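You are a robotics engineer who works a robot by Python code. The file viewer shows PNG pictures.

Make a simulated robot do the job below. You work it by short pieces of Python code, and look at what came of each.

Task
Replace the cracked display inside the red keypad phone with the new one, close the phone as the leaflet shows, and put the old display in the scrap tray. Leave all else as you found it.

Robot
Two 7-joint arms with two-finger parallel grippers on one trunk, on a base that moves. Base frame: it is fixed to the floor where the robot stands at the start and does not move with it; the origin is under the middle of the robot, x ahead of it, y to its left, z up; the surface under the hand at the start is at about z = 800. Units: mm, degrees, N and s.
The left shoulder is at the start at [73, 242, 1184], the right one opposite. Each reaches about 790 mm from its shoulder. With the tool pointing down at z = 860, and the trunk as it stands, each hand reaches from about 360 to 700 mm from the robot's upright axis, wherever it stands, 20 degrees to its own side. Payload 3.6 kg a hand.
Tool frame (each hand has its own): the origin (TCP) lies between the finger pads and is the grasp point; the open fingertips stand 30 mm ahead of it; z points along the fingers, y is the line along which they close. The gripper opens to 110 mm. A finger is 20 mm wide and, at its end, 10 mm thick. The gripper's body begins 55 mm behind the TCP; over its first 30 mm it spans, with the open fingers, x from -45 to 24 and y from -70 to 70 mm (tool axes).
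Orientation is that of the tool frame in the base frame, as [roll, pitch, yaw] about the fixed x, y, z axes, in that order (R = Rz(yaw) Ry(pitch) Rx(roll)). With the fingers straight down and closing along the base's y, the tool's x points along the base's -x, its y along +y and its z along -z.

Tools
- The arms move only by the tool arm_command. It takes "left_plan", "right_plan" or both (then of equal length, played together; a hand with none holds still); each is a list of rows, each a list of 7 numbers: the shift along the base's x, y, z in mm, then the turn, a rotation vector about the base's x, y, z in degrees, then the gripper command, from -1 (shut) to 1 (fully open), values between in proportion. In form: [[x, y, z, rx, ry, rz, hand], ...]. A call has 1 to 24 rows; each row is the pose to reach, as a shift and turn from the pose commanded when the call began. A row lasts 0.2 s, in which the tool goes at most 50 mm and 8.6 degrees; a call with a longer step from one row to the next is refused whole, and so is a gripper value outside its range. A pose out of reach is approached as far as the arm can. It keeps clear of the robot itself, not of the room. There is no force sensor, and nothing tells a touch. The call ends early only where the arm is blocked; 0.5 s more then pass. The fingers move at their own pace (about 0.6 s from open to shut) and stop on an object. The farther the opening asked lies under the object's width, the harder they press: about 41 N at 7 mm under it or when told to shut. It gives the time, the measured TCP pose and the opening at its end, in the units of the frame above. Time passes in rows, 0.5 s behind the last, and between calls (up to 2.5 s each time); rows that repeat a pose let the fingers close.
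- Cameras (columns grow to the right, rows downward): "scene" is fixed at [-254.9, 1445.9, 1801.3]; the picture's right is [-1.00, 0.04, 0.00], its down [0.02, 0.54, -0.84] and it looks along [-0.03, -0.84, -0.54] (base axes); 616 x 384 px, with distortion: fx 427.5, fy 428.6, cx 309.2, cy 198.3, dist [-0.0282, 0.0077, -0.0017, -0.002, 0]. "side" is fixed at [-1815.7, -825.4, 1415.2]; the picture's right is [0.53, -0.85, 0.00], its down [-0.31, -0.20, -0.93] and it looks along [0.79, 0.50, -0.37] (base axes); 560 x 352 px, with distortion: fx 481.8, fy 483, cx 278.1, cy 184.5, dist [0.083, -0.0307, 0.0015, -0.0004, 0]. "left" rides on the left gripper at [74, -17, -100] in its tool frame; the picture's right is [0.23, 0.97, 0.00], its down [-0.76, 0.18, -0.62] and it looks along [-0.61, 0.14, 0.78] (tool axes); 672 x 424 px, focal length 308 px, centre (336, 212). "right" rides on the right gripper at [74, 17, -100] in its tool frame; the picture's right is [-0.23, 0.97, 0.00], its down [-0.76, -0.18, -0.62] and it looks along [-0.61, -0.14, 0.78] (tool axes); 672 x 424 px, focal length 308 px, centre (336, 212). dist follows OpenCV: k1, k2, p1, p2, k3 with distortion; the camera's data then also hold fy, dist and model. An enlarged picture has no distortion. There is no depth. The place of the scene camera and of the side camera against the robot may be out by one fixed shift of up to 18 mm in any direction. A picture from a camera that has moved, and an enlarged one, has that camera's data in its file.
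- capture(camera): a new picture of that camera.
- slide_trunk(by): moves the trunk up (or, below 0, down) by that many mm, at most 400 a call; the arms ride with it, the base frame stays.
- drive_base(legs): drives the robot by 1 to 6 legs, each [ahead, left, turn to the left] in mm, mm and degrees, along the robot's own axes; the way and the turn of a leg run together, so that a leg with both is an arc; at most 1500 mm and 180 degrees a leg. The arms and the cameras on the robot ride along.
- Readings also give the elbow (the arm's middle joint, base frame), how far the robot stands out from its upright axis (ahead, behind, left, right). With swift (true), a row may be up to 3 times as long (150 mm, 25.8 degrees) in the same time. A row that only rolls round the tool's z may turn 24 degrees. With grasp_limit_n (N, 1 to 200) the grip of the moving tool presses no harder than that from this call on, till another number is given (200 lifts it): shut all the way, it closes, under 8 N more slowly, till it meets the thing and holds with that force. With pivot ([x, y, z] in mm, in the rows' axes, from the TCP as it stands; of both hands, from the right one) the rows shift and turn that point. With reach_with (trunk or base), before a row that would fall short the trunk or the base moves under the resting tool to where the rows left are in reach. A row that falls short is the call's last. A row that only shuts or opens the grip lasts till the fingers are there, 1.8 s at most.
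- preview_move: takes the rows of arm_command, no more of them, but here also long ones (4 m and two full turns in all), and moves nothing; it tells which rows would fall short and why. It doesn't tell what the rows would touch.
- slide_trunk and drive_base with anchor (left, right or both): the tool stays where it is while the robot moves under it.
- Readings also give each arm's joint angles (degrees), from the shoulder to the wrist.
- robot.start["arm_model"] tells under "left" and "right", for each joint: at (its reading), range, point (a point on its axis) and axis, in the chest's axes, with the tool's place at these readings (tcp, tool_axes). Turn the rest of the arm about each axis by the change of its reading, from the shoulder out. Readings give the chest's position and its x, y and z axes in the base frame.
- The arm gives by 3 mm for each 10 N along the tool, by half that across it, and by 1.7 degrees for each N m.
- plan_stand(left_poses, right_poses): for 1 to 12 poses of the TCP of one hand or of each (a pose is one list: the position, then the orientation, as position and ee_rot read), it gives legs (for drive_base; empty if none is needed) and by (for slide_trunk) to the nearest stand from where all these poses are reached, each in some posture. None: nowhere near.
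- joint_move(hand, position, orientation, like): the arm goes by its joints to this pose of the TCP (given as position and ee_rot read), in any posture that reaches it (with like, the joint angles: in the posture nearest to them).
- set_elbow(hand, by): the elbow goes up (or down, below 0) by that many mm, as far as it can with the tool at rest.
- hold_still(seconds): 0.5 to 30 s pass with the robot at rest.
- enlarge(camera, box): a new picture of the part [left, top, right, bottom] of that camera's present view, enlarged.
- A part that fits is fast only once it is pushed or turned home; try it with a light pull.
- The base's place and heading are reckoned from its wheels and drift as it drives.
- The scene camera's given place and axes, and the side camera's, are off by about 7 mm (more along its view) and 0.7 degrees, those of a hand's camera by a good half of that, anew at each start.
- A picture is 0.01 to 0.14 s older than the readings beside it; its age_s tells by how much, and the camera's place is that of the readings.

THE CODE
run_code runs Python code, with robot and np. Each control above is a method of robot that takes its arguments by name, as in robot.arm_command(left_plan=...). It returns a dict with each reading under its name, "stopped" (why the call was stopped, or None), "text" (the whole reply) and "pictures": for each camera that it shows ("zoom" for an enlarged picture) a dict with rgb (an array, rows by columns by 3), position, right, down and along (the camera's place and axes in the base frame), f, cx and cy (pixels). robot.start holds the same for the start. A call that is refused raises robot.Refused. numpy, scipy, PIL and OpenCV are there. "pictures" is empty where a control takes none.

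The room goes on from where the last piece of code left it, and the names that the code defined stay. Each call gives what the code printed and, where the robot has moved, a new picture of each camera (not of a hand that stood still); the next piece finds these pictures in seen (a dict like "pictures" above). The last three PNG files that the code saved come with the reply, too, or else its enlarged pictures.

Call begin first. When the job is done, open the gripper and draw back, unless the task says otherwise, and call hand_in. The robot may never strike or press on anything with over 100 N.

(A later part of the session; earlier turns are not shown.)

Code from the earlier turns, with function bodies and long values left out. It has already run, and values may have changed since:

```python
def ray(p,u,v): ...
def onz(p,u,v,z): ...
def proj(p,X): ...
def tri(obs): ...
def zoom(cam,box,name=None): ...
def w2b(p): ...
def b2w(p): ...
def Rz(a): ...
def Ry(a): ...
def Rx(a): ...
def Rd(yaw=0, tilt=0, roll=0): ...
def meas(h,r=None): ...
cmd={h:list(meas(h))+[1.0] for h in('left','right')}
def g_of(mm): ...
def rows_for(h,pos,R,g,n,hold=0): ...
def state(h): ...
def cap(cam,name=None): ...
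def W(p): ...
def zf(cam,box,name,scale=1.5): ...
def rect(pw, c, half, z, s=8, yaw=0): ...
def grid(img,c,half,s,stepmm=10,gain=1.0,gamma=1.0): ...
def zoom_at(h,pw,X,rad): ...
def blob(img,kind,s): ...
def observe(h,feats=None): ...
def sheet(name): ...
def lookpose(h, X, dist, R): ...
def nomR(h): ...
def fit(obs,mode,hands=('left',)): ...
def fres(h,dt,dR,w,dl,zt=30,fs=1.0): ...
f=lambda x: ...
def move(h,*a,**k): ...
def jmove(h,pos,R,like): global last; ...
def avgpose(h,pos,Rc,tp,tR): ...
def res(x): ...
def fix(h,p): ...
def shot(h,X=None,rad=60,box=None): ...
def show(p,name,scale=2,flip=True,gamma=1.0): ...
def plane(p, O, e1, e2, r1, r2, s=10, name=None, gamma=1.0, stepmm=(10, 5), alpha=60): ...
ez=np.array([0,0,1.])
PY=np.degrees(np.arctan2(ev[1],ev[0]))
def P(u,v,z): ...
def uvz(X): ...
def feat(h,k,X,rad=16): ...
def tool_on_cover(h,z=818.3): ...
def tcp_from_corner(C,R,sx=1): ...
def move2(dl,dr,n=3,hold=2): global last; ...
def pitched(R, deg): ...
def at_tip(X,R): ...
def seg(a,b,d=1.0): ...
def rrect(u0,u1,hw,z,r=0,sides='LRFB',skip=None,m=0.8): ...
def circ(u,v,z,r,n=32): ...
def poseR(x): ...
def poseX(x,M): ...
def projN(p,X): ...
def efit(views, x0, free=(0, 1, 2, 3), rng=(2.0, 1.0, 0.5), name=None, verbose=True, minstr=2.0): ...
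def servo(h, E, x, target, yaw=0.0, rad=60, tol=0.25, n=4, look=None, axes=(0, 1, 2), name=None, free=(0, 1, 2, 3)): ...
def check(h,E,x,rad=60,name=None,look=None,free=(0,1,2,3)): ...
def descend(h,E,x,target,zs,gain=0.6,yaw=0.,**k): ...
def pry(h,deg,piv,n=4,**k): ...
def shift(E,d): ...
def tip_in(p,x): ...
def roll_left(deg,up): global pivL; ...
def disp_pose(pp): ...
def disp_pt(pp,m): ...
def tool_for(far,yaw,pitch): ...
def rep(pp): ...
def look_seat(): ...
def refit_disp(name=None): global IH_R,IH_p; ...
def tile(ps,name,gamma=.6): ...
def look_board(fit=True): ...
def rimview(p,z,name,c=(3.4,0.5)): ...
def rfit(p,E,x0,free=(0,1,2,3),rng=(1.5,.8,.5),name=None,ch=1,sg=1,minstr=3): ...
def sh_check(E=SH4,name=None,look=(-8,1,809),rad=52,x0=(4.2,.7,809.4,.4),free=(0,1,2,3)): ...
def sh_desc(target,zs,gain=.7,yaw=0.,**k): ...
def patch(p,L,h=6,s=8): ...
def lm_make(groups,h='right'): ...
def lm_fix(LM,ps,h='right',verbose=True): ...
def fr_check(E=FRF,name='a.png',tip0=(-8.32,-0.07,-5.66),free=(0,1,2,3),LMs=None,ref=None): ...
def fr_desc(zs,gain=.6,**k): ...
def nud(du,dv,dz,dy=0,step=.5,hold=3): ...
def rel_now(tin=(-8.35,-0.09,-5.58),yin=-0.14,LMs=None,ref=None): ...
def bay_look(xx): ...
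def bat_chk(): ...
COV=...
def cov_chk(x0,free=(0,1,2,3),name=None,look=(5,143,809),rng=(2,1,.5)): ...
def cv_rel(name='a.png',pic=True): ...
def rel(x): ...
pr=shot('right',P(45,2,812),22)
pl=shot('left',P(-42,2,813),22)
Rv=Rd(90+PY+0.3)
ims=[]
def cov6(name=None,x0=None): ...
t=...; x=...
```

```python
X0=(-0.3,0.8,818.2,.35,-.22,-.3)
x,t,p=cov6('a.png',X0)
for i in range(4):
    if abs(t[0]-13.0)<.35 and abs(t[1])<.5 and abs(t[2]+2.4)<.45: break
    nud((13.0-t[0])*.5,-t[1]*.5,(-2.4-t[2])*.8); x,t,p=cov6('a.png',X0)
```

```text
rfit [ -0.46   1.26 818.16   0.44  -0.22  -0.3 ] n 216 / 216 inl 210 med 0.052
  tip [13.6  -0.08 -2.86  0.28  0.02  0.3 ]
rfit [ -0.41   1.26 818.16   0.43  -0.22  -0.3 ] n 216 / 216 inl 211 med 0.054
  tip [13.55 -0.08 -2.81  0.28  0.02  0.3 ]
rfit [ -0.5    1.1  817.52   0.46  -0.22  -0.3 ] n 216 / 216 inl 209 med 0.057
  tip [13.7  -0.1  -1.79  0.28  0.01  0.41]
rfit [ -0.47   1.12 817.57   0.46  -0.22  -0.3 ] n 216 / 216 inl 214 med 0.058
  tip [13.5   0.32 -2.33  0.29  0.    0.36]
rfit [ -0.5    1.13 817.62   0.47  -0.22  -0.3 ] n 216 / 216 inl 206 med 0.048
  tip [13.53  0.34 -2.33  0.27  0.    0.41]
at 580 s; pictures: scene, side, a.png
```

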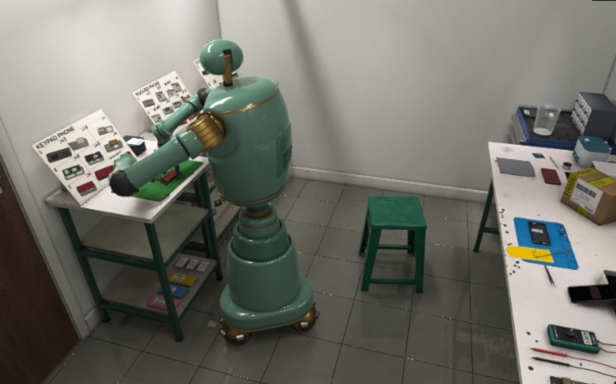

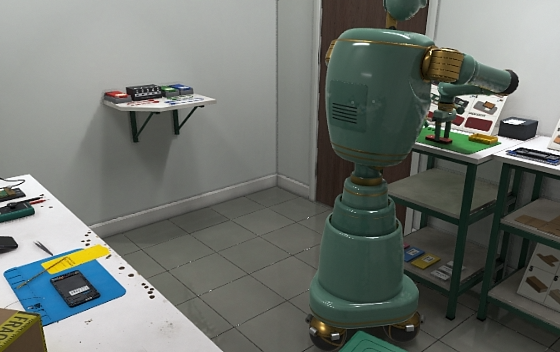

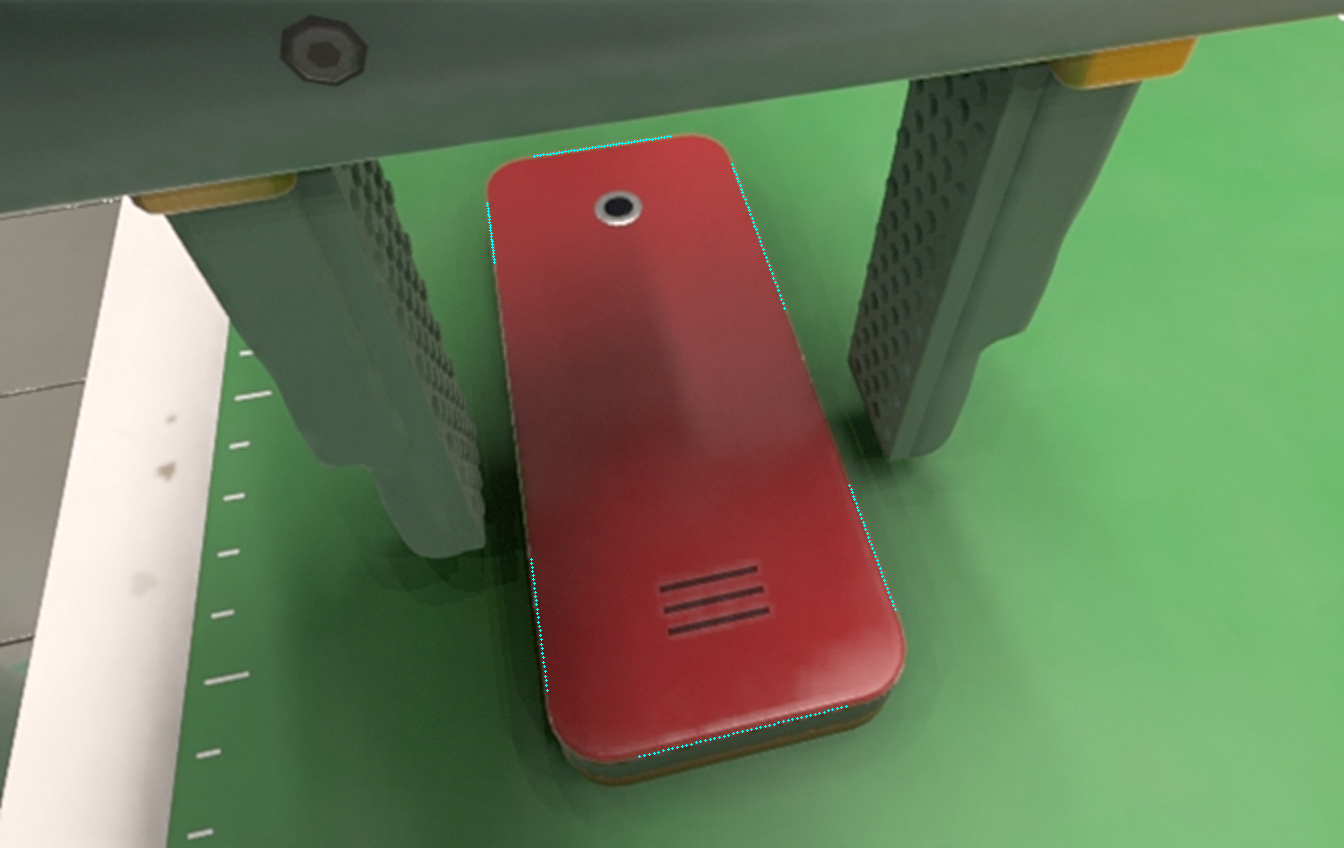

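```python
move('right',gap=0,hold=9,grasp_limit_n=18)
x,t,p=cov6(None,X0); A=shot('left',P(-20,2,815),28)
nud(0,0,3.5,step=.6,hold=4); state('right')
x2_,t2_,p=cov6(None,x+np.array([0,0,2.8,0,0,0])); B=shot('left',P(-20,2,815),28)
tile([A,B],'l.png'); show(shot('left',P(-42,2,813),22),'b.png',2,gamma=.6)
zoom('side',[425,128,453,146],'s.png')
```

```text
right W [449.85 -46.04 845.3 ] err [-0.08 -0.07 -0.05] roterr [0.1  0.1  0.17] gap 47.3 q [83.7, 18.3, -98.7, 94.8, 102.6, -93.3, 17.8]
rfit [ -0.54   0.5  818.78   0.71  -0.22  -0.3 ] n 216 / 216 inl 214 med 0.039
  tip [13.1  -0.19 -3.24 -0.    0.02  0.23]
right W [450.89 -46.02 848.  ] err [ 0.96 -0.04 -0.85] roterr [0.1  0.1  0.17] gap 47.3 q [84.1, 18.3, -98.6, 95.0, 103.1, -93.6, 18.1]
rfit [ -1.27   0.96 821.58   0.7   -0.22  -0.3 ] n 216 / 216 inl 211 med 0.046
  tip [13.13 -0.21 -3.19 -0.01  0.05  0.19]
at 585 s; pictures: scene, right, side, l.png, b.png, s.png
```

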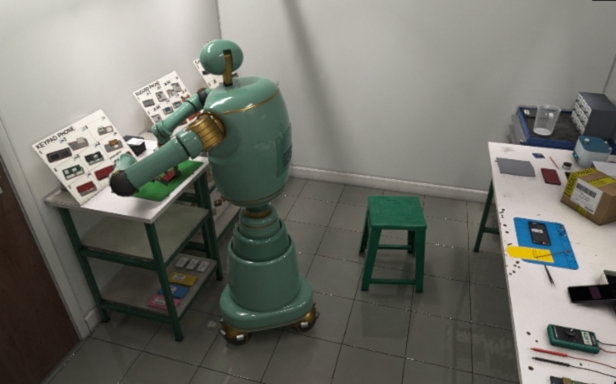

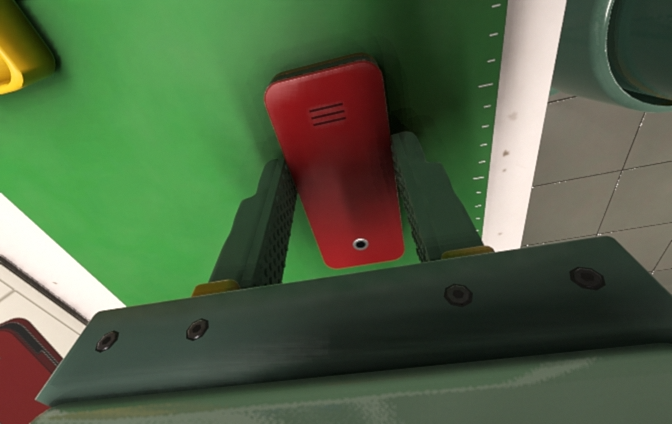

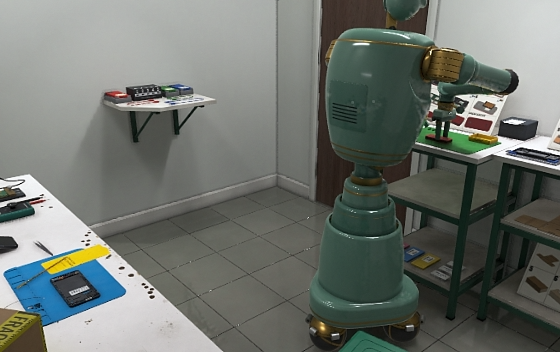

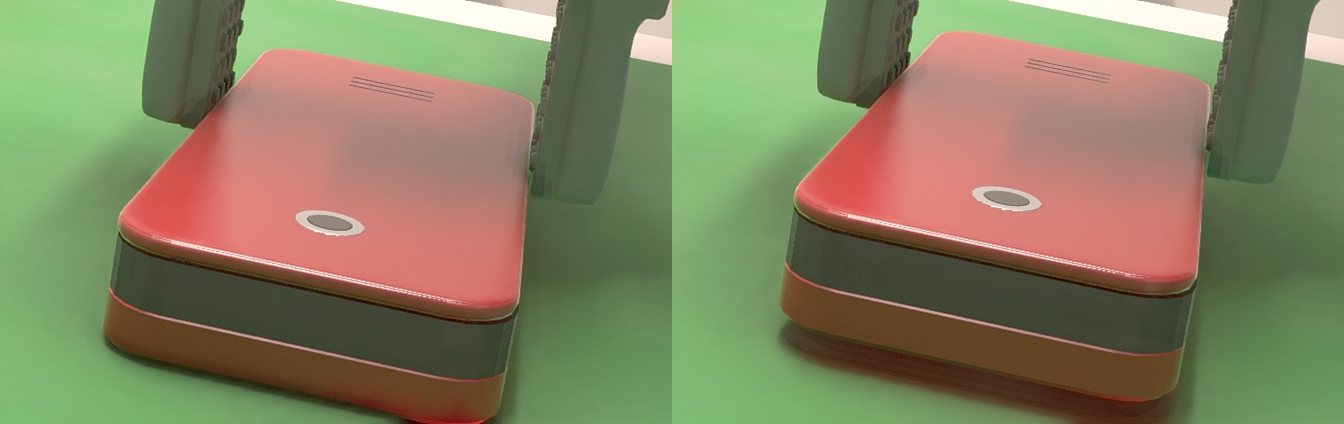

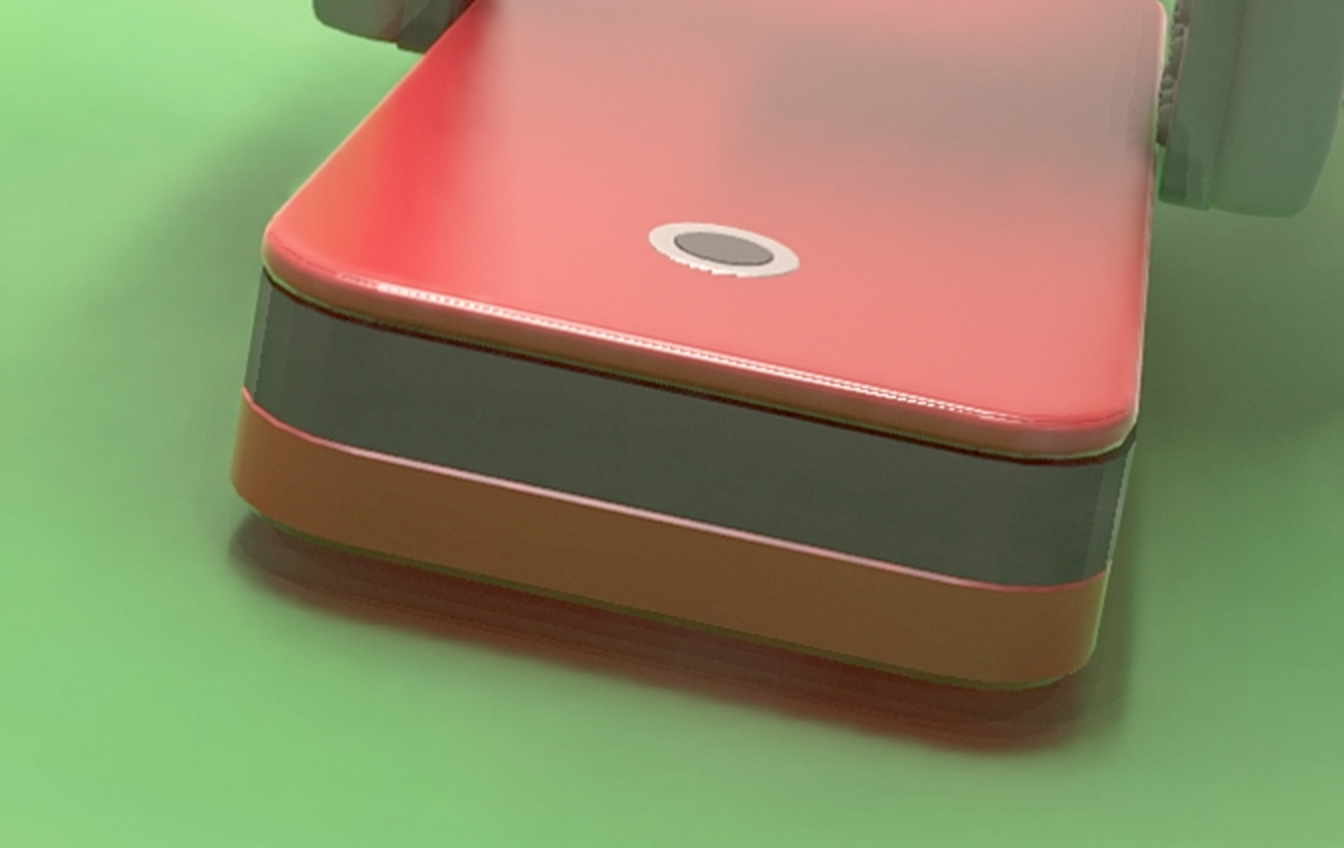

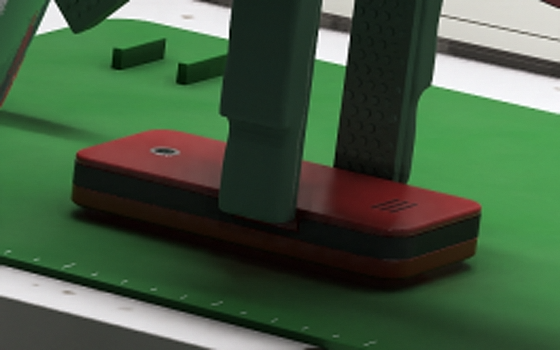

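```python
nud(0.5,0,-3.9,step=.6,hold=3)
move('right',gap=64,hold=7,quiet=True)
move('right',d=10*ez,step=3,quiet=True); move('right',d=40*ez,gap=110,step=15,hold=4,quiet=True,grasp_limit_n=200)
move('left',P(-130,1,940),Rd(-90+PY,30),gap=110,step=25,hold=2)
move('right',P(100,30,960),Rd(90+PY,5),step=25,hold=3)
pr=shot('right'); show(pr,'r.png',1.8,gamma=.8)
pl=shot('left'); show(pl,'l.png',1.8,gamma=.9)
zoom('side',[405,80,525,160],'s.png')
```

```text
left W [452.62  98.17 940.8 ] err [-2.07  1.91  0.8 ] roterr [0.11 0.17 0.09] gap 109.8 q [85.8, 45.8, -88.6, 110.4, 113.6, -70.1, -12.1]
right W [ 476.28 -134.19  958.  ] err [ 0.58  0.41 -2.  ] roterr [-0.4   0.11  0.19] gap 109.9 q [95.1, 36.0, -91.9, 104.3, 118.5, -99.1, 10.1]
at 595 s; pictures: scene, right, left, side, r.png, l.png, s.png
```

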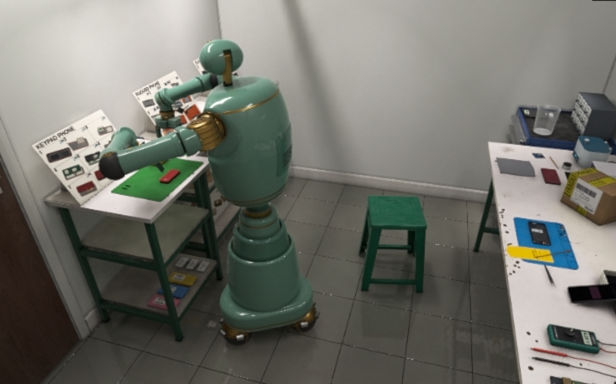

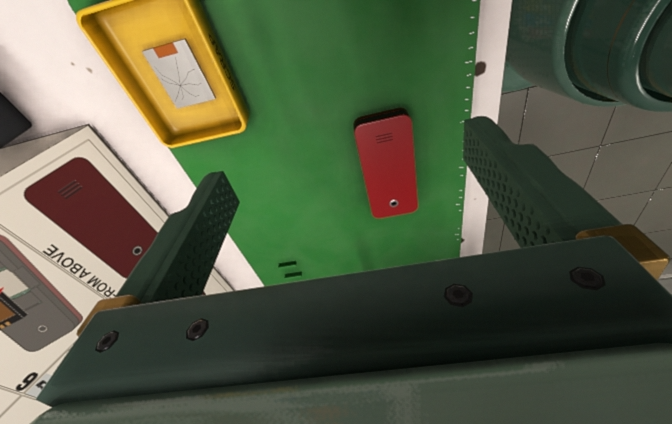

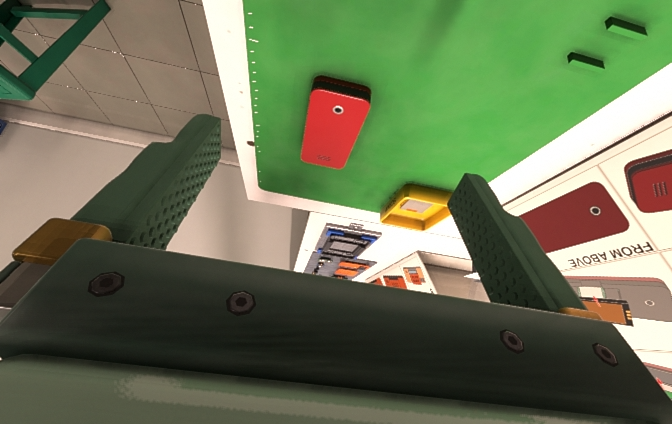

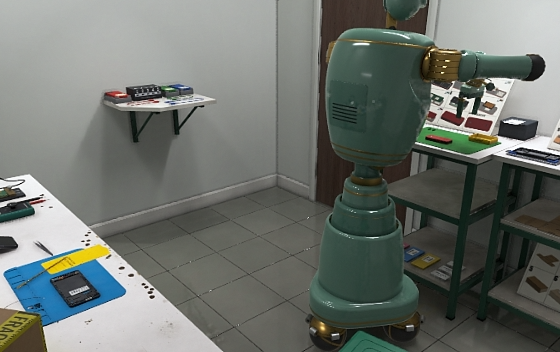

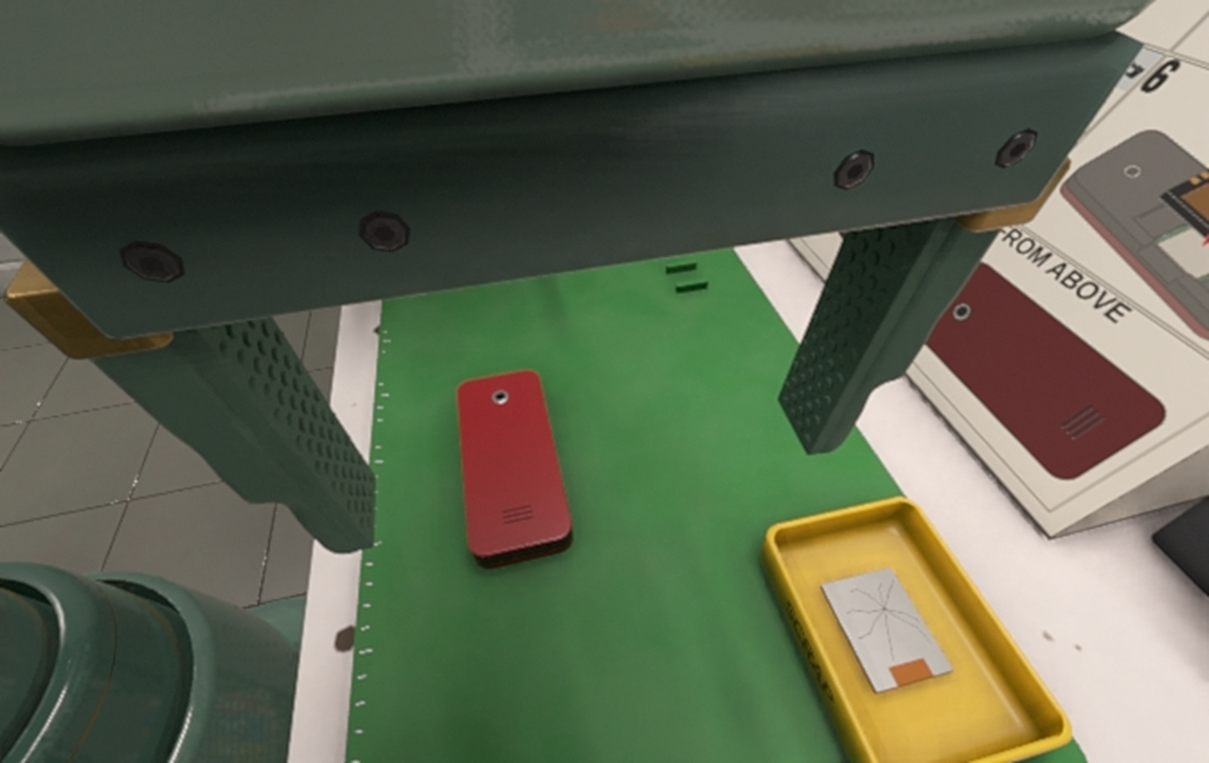

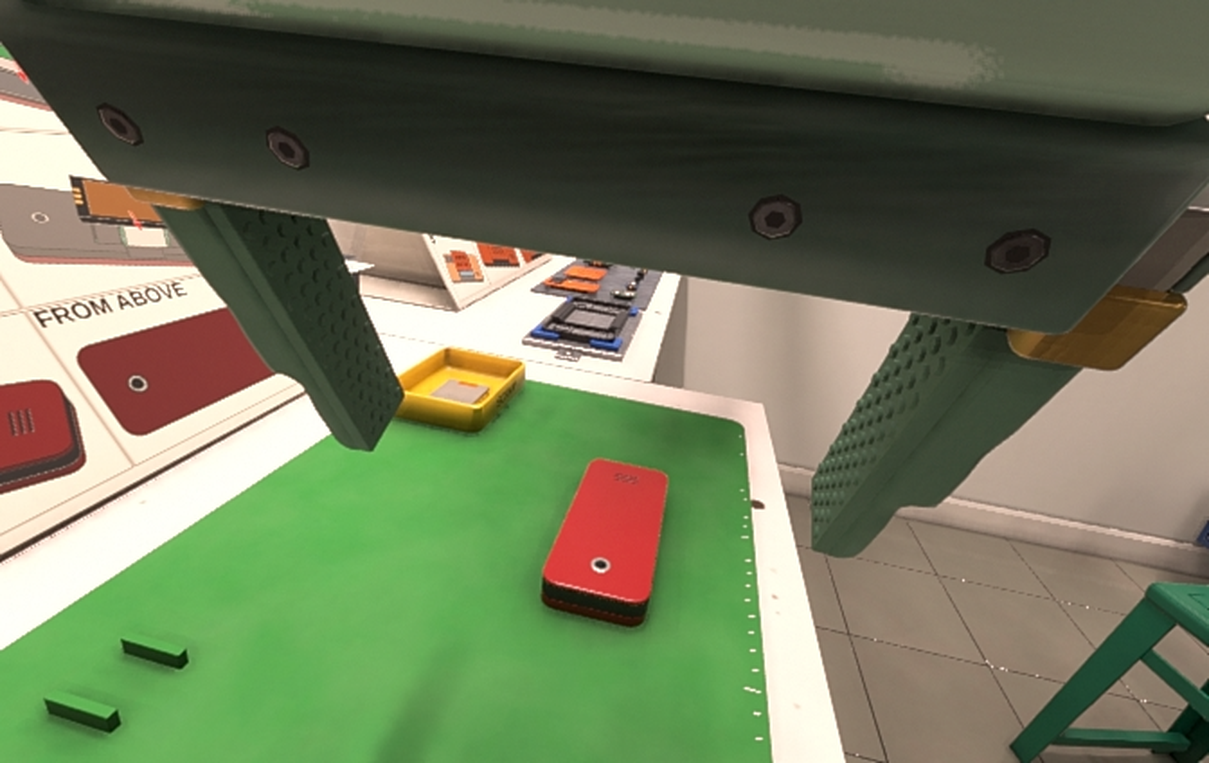

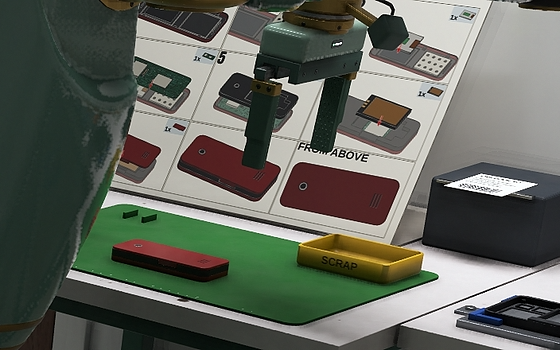

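Request:
hand_in()

```text
Handed in.
```

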